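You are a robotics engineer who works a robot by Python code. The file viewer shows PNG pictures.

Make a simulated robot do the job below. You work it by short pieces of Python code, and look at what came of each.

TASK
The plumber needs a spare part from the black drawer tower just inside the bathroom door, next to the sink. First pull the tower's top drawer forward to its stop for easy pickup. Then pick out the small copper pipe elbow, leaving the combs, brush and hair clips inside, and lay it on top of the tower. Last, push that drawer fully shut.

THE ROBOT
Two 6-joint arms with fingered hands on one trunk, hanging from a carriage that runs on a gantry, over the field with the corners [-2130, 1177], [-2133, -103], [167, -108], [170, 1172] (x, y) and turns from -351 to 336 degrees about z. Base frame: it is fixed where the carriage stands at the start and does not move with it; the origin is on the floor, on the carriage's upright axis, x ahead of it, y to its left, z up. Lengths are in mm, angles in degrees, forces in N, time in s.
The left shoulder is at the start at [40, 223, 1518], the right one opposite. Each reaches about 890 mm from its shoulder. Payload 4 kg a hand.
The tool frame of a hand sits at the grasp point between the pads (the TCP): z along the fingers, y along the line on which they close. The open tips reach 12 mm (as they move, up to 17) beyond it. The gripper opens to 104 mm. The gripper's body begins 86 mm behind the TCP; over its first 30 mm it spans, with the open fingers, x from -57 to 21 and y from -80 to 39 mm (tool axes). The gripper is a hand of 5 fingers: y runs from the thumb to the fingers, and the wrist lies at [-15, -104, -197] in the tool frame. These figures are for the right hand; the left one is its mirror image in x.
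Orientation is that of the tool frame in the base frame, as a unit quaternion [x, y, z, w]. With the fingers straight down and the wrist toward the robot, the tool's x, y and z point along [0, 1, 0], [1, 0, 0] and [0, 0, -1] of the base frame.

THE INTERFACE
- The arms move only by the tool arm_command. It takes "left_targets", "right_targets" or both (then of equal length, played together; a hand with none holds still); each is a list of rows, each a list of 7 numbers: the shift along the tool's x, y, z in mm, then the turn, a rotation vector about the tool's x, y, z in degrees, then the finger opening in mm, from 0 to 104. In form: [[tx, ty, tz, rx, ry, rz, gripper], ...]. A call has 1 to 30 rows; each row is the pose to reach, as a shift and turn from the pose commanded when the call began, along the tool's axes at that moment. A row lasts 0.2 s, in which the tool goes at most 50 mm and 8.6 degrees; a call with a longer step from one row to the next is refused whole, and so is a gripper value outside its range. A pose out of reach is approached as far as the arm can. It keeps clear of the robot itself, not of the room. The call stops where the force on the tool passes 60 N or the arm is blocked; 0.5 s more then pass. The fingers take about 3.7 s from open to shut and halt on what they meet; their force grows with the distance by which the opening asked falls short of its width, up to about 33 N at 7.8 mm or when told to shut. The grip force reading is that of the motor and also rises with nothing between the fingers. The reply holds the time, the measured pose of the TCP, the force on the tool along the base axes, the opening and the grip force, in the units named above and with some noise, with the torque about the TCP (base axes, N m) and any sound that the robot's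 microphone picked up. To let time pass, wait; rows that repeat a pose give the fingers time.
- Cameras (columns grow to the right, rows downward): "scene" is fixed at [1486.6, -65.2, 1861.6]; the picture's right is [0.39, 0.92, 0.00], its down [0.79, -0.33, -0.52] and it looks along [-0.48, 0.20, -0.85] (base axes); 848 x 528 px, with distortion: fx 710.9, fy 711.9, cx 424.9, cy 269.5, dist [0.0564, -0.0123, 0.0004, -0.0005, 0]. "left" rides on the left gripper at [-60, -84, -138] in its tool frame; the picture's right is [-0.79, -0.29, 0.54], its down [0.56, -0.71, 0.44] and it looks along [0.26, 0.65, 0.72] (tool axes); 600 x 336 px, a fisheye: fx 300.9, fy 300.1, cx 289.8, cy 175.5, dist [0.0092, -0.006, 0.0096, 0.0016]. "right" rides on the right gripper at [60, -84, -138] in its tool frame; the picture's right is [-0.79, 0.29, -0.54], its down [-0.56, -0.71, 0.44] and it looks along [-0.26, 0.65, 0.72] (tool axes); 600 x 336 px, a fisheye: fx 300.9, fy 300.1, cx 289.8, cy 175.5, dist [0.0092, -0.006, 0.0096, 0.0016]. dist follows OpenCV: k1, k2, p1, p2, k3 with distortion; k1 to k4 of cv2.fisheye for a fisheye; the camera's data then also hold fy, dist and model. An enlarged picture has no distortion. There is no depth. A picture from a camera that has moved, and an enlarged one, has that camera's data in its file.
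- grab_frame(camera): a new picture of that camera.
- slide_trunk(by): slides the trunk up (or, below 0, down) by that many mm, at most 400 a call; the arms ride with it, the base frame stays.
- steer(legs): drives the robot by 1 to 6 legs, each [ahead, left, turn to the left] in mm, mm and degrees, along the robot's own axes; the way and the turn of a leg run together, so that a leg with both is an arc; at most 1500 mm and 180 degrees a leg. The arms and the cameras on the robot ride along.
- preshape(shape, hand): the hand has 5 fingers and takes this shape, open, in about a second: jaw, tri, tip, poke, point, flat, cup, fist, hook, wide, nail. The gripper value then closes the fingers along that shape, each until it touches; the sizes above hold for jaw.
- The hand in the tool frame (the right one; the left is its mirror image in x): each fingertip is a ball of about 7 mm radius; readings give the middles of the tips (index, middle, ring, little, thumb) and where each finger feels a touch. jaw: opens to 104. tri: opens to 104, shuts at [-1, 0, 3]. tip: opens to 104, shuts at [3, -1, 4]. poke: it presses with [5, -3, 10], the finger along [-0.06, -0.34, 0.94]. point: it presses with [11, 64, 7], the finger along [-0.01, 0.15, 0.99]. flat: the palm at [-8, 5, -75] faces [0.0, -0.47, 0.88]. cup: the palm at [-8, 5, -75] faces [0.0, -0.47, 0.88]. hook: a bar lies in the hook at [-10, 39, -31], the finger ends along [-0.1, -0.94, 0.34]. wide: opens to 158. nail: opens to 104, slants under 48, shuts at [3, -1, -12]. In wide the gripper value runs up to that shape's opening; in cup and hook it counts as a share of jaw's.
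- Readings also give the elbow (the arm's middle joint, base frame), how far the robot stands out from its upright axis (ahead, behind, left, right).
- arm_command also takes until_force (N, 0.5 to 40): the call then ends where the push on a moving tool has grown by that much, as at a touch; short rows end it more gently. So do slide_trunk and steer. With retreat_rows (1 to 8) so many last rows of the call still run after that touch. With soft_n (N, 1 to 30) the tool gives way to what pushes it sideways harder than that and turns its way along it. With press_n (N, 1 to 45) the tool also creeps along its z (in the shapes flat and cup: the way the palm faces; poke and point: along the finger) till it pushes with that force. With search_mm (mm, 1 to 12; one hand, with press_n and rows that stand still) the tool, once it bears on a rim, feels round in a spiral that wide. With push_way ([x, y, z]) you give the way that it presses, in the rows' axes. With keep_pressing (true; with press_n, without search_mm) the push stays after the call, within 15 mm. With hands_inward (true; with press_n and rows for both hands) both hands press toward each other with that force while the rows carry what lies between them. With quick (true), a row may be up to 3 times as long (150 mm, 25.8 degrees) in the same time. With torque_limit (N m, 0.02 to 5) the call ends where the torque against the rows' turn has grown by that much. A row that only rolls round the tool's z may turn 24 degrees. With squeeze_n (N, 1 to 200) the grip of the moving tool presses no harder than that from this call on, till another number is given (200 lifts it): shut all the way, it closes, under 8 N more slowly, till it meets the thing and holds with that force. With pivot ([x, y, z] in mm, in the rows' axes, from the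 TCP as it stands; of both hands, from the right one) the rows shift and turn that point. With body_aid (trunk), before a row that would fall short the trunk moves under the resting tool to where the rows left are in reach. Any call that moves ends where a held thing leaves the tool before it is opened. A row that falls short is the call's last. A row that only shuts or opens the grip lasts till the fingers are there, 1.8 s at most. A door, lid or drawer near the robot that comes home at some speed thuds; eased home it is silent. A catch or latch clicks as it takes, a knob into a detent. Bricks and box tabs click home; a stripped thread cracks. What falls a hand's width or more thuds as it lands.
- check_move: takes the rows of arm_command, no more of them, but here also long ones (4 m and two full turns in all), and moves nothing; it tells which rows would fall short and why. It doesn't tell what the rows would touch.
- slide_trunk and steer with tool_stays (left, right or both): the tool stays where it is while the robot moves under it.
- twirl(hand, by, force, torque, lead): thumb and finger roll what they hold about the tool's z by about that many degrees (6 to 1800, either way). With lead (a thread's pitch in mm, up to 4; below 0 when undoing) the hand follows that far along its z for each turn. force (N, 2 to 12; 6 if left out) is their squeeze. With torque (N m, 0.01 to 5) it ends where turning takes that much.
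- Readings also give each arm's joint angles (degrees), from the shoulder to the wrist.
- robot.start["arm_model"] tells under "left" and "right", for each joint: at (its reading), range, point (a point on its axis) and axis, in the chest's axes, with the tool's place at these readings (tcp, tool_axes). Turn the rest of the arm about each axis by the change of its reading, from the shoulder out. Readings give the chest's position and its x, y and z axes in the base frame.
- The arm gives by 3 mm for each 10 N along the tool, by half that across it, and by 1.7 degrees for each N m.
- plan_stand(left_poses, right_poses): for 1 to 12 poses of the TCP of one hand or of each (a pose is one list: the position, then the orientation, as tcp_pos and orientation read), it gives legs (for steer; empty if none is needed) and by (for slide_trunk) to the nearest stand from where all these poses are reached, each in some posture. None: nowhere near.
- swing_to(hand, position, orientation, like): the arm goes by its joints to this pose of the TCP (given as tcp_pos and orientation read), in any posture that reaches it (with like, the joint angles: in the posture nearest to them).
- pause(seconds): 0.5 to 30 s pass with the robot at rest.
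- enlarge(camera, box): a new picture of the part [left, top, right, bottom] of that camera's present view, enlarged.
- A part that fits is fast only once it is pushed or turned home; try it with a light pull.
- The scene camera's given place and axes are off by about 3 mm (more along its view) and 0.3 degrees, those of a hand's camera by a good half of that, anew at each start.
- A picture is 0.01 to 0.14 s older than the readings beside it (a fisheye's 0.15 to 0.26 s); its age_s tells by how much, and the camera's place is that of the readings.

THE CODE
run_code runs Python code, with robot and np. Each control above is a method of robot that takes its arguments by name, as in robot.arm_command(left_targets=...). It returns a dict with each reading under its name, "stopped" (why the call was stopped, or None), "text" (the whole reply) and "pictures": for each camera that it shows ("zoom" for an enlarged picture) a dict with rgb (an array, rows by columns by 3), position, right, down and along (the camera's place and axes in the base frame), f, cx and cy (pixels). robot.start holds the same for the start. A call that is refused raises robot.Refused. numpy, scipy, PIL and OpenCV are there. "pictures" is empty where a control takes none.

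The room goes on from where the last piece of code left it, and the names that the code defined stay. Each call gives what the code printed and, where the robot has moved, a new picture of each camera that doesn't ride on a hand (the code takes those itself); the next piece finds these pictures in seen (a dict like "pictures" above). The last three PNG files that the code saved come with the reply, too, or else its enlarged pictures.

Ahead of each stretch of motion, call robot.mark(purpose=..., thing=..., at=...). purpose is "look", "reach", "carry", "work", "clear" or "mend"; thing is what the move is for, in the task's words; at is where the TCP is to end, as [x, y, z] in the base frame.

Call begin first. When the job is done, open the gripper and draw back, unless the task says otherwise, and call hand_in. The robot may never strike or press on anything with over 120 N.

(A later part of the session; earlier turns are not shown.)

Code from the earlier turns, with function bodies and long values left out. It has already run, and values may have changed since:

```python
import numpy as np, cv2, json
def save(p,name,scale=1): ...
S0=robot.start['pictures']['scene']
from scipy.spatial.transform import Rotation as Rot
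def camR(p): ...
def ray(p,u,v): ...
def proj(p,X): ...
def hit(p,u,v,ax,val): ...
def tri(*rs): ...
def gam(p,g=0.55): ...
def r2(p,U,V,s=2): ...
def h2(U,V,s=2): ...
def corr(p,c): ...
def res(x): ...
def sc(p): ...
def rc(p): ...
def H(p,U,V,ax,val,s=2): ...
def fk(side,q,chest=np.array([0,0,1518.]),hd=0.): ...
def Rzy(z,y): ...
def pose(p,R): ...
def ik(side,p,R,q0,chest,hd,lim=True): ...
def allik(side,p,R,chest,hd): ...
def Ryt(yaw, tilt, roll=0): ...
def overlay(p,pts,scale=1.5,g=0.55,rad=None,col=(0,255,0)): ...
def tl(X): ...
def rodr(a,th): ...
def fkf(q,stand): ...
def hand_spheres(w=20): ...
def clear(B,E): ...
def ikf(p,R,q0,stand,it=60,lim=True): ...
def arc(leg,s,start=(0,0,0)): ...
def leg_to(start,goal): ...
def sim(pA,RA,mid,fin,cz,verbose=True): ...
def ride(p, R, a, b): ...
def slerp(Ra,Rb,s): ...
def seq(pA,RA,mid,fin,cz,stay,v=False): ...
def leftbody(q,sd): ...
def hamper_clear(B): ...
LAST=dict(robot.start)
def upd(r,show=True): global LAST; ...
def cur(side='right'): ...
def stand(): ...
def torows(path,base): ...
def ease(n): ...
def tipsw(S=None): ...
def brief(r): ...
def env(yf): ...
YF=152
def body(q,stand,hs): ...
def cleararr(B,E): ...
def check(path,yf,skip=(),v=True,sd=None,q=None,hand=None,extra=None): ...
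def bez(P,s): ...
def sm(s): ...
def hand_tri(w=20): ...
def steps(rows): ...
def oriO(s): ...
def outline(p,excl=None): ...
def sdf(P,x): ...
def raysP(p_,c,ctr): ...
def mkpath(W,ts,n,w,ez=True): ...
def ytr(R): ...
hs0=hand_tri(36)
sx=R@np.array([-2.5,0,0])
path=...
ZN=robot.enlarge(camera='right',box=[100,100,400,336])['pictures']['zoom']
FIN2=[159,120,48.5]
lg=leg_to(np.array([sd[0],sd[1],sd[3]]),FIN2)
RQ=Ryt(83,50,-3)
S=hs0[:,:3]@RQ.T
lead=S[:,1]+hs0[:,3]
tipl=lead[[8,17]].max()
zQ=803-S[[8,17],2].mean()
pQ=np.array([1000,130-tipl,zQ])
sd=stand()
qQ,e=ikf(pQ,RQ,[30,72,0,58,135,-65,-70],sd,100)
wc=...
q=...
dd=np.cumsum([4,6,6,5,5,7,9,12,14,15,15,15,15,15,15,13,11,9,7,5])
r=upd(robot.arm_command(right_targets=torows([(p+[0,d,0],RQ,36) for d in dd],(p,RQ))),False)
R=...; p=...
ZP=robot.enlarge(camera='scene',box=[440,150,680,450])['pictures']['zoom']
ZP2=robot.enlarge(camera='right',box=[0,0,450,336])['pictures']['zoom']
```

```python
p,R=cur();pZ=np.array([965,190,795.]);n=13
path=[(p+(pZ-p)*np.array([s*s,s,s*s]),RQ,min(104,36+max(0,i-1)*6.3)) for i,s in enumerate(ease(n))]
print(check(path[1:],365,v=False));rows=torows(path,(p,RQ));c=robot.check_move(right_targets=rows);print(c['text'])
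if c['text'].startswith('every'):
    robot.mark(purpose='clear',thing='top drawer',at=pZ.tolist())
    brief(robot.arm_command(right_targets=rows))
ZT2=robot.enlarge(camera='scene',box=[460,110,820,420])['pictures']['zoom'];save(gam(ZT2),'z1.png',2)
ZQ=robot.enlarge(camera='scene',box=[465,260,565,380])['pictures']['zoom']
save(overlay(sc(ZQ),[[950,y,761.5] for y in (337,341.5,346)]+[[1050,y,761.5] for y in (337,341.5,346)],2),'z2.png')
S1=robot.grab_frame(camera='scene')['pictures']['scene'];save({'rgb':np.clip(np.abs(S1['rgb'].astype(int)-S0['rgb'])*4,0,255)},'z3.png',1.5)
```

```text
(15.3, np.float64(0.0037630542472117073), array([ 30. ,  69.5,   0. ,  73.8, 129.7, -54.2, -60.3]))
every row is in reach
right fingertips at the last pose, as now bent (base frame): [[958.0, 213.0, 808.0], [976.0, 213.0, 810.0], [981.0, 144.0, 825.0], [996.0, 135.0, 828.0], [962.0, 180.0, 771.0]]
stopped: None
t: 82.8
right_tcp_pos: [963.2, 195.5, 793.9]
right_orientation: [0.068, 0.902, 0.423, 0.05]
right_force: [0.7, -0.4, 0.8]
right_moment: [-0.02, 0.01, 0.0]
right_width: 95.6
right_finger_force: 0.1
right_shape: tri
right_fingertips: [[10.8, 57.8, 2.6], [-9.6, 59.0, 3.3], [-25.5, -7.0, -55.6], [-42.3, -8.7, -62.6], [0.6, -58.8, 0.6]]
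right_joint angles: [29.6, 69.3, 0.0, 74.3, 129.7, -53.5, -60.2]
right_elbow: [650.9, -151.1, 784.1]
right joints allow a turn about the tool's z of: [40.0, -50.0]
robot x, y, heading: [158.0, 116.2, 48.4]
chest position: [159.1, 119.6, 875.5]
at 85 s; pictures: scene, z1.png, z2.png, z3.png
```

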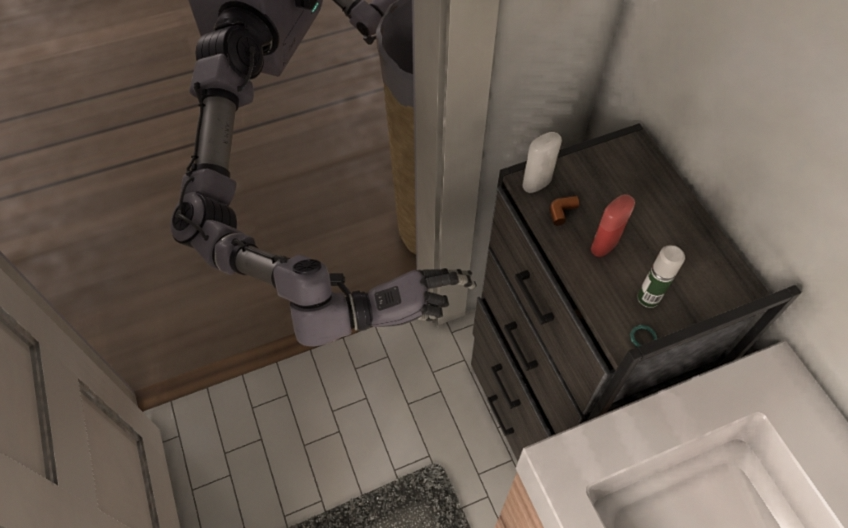

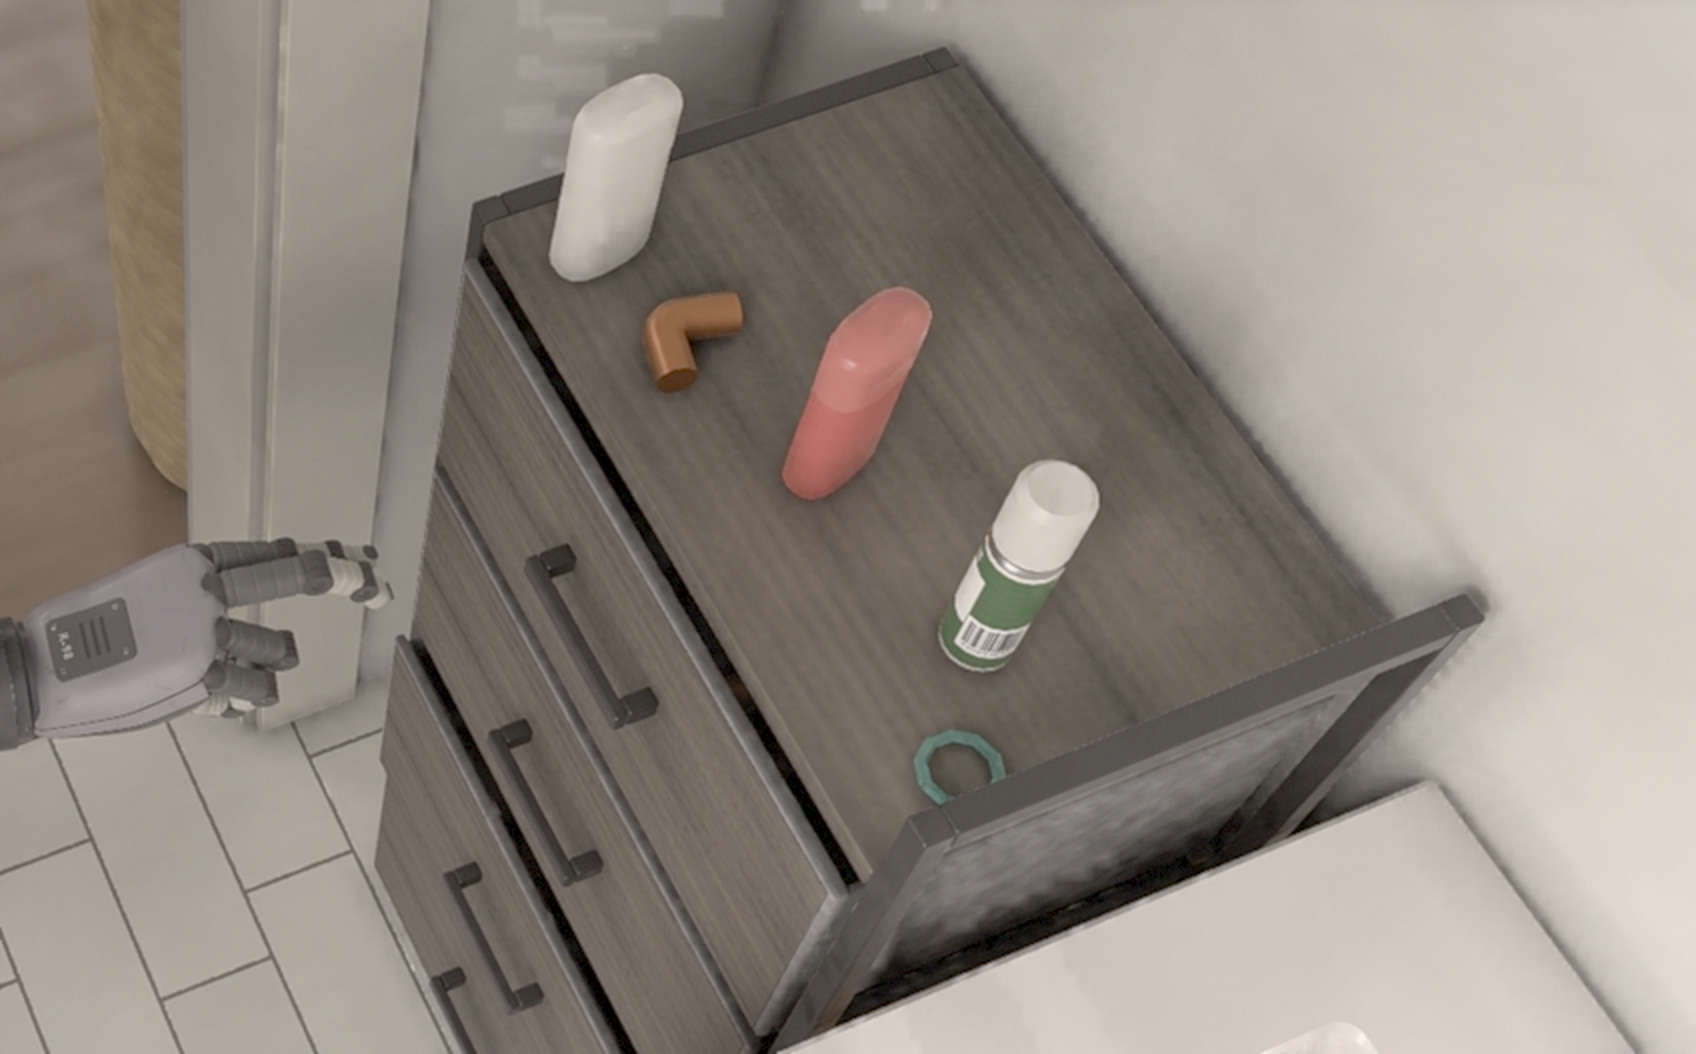

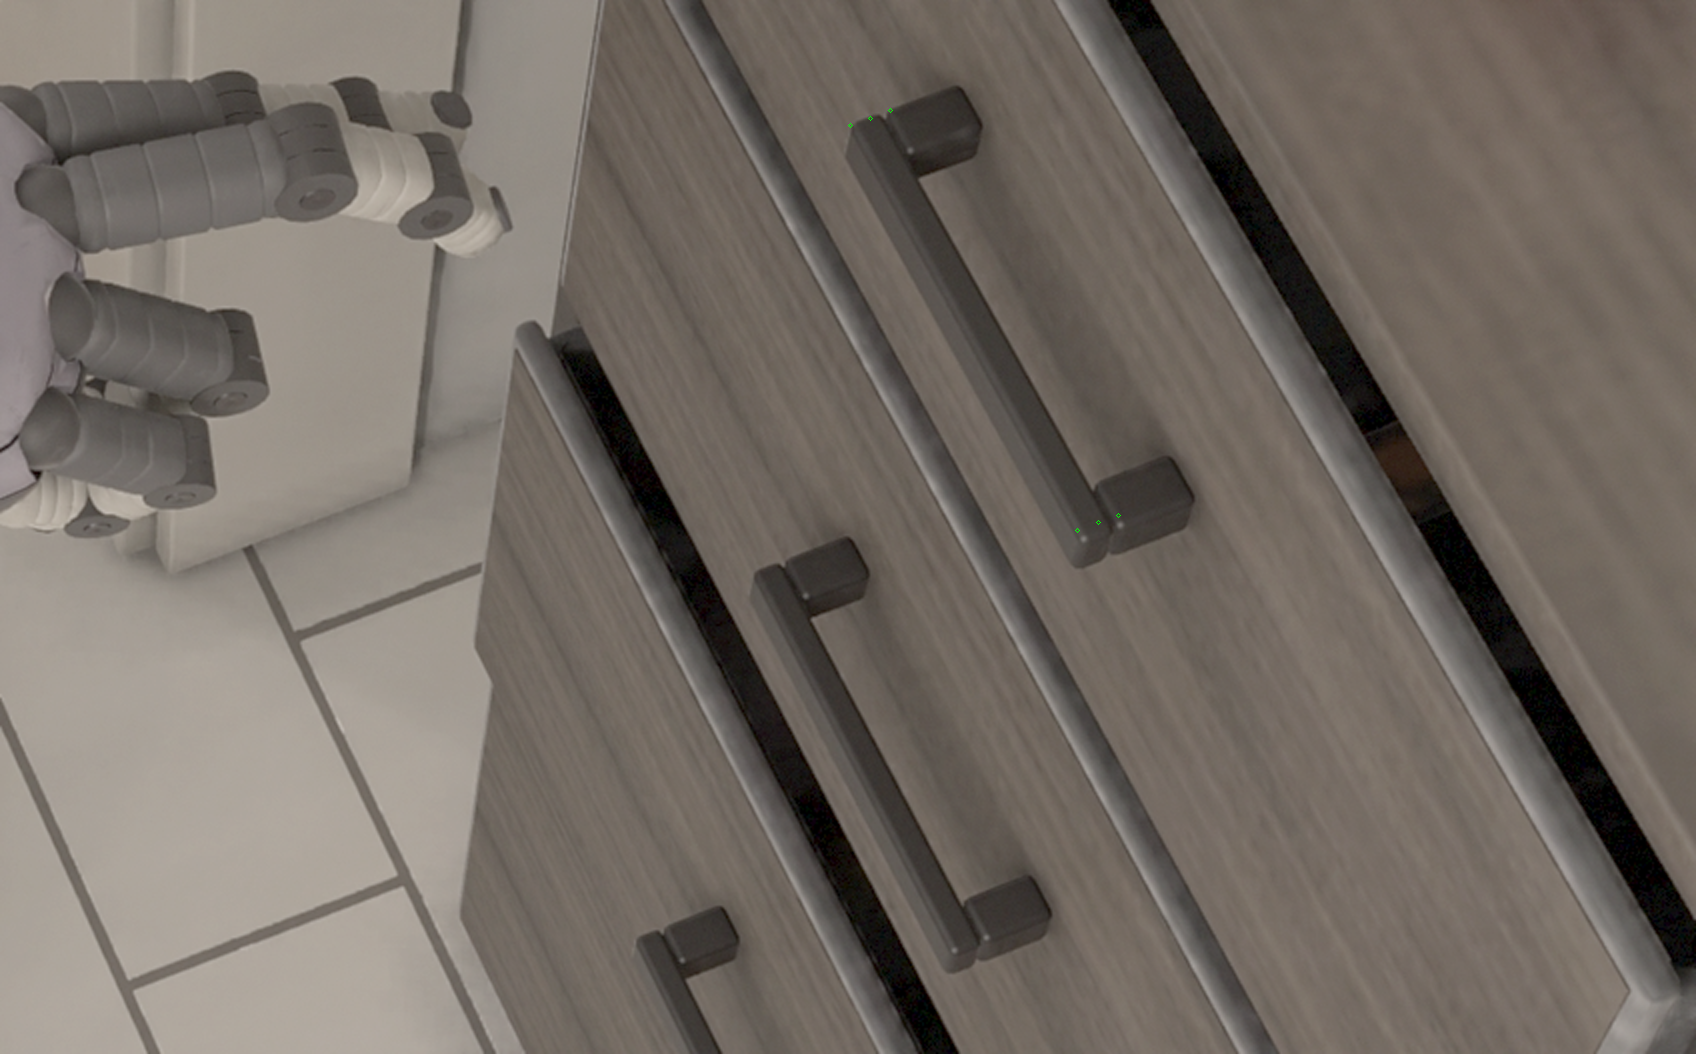

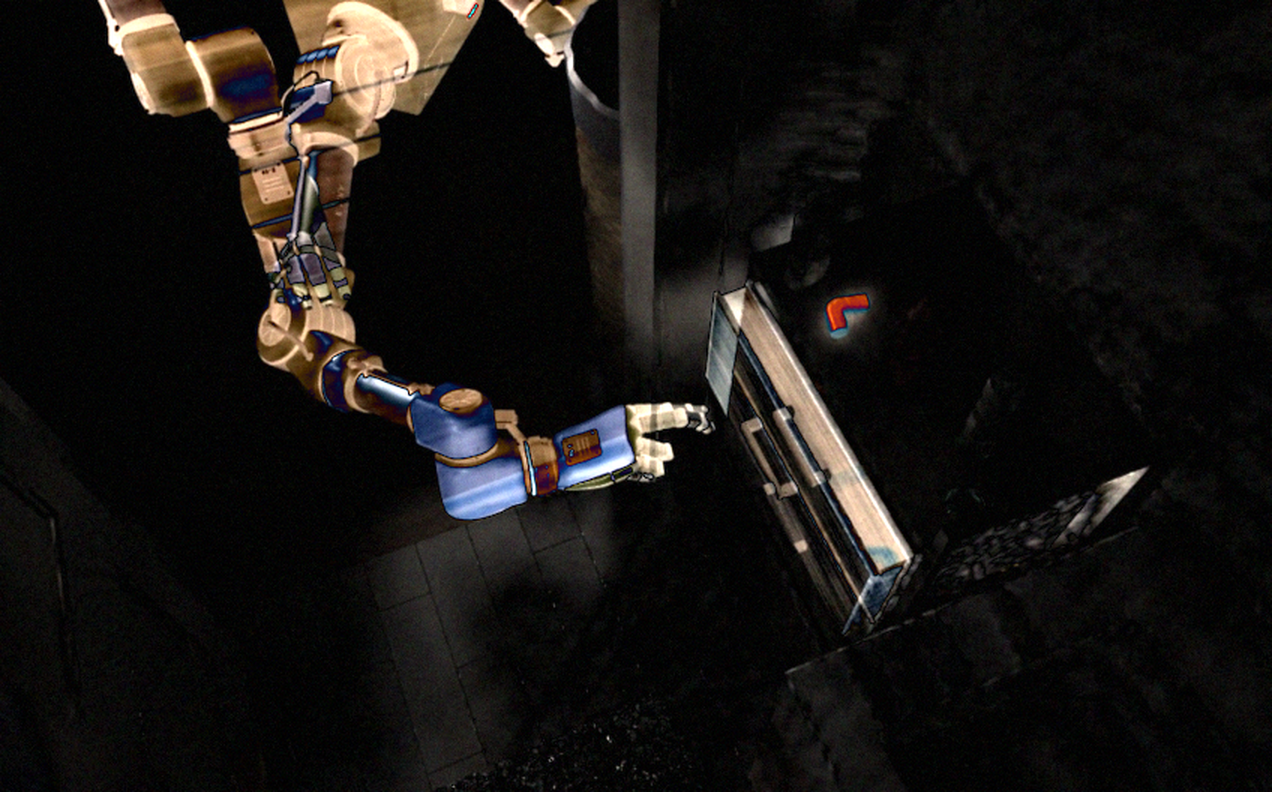

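```python
ZP3=robot.enlarge(camera='scene',box=[440,150,680,450])['pictures']['zoom']
g=lambda z:cv2.cvtColor(gam(z,.5)['rgb'],cv2.COLOR_RGB2GRAY).astype(np.float32)
m_=cv2.matchTemplate(g(ZP3)[272:320,378:430],g(ZP)[280:312,386:422],cv2.TM_CCOEFF_NORMED);print('shift px',np.array(cv2.minMaxLoc(m_)[3])-8,m_.max())
print('pushed',H(sc(ZP),829,587,2,761.5),'now',H(sc(ZQ),1193,495,2,761.5),'second drawer',H(sc(ZQ),1051,911,0,1050))
print(LAST['left_force'],LAST['right_force'])
```

```text
shift px [0 0] 0.99606705
pushed [1052.5  360.7  761.5] now [1051.8  361.6  761.5] second drawer [1050.   363.7  551.9]
[-1.2, -0.5, -0.3] [0.7, -0.4, 0.8]
at 87 s; pictures: 122_zoom.png
```

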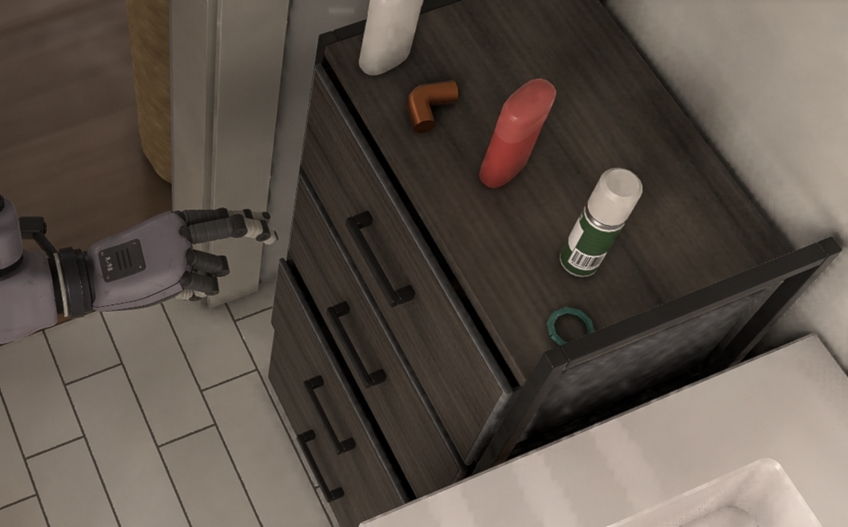

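Request:
hand_in()

```text
Handed in.
```

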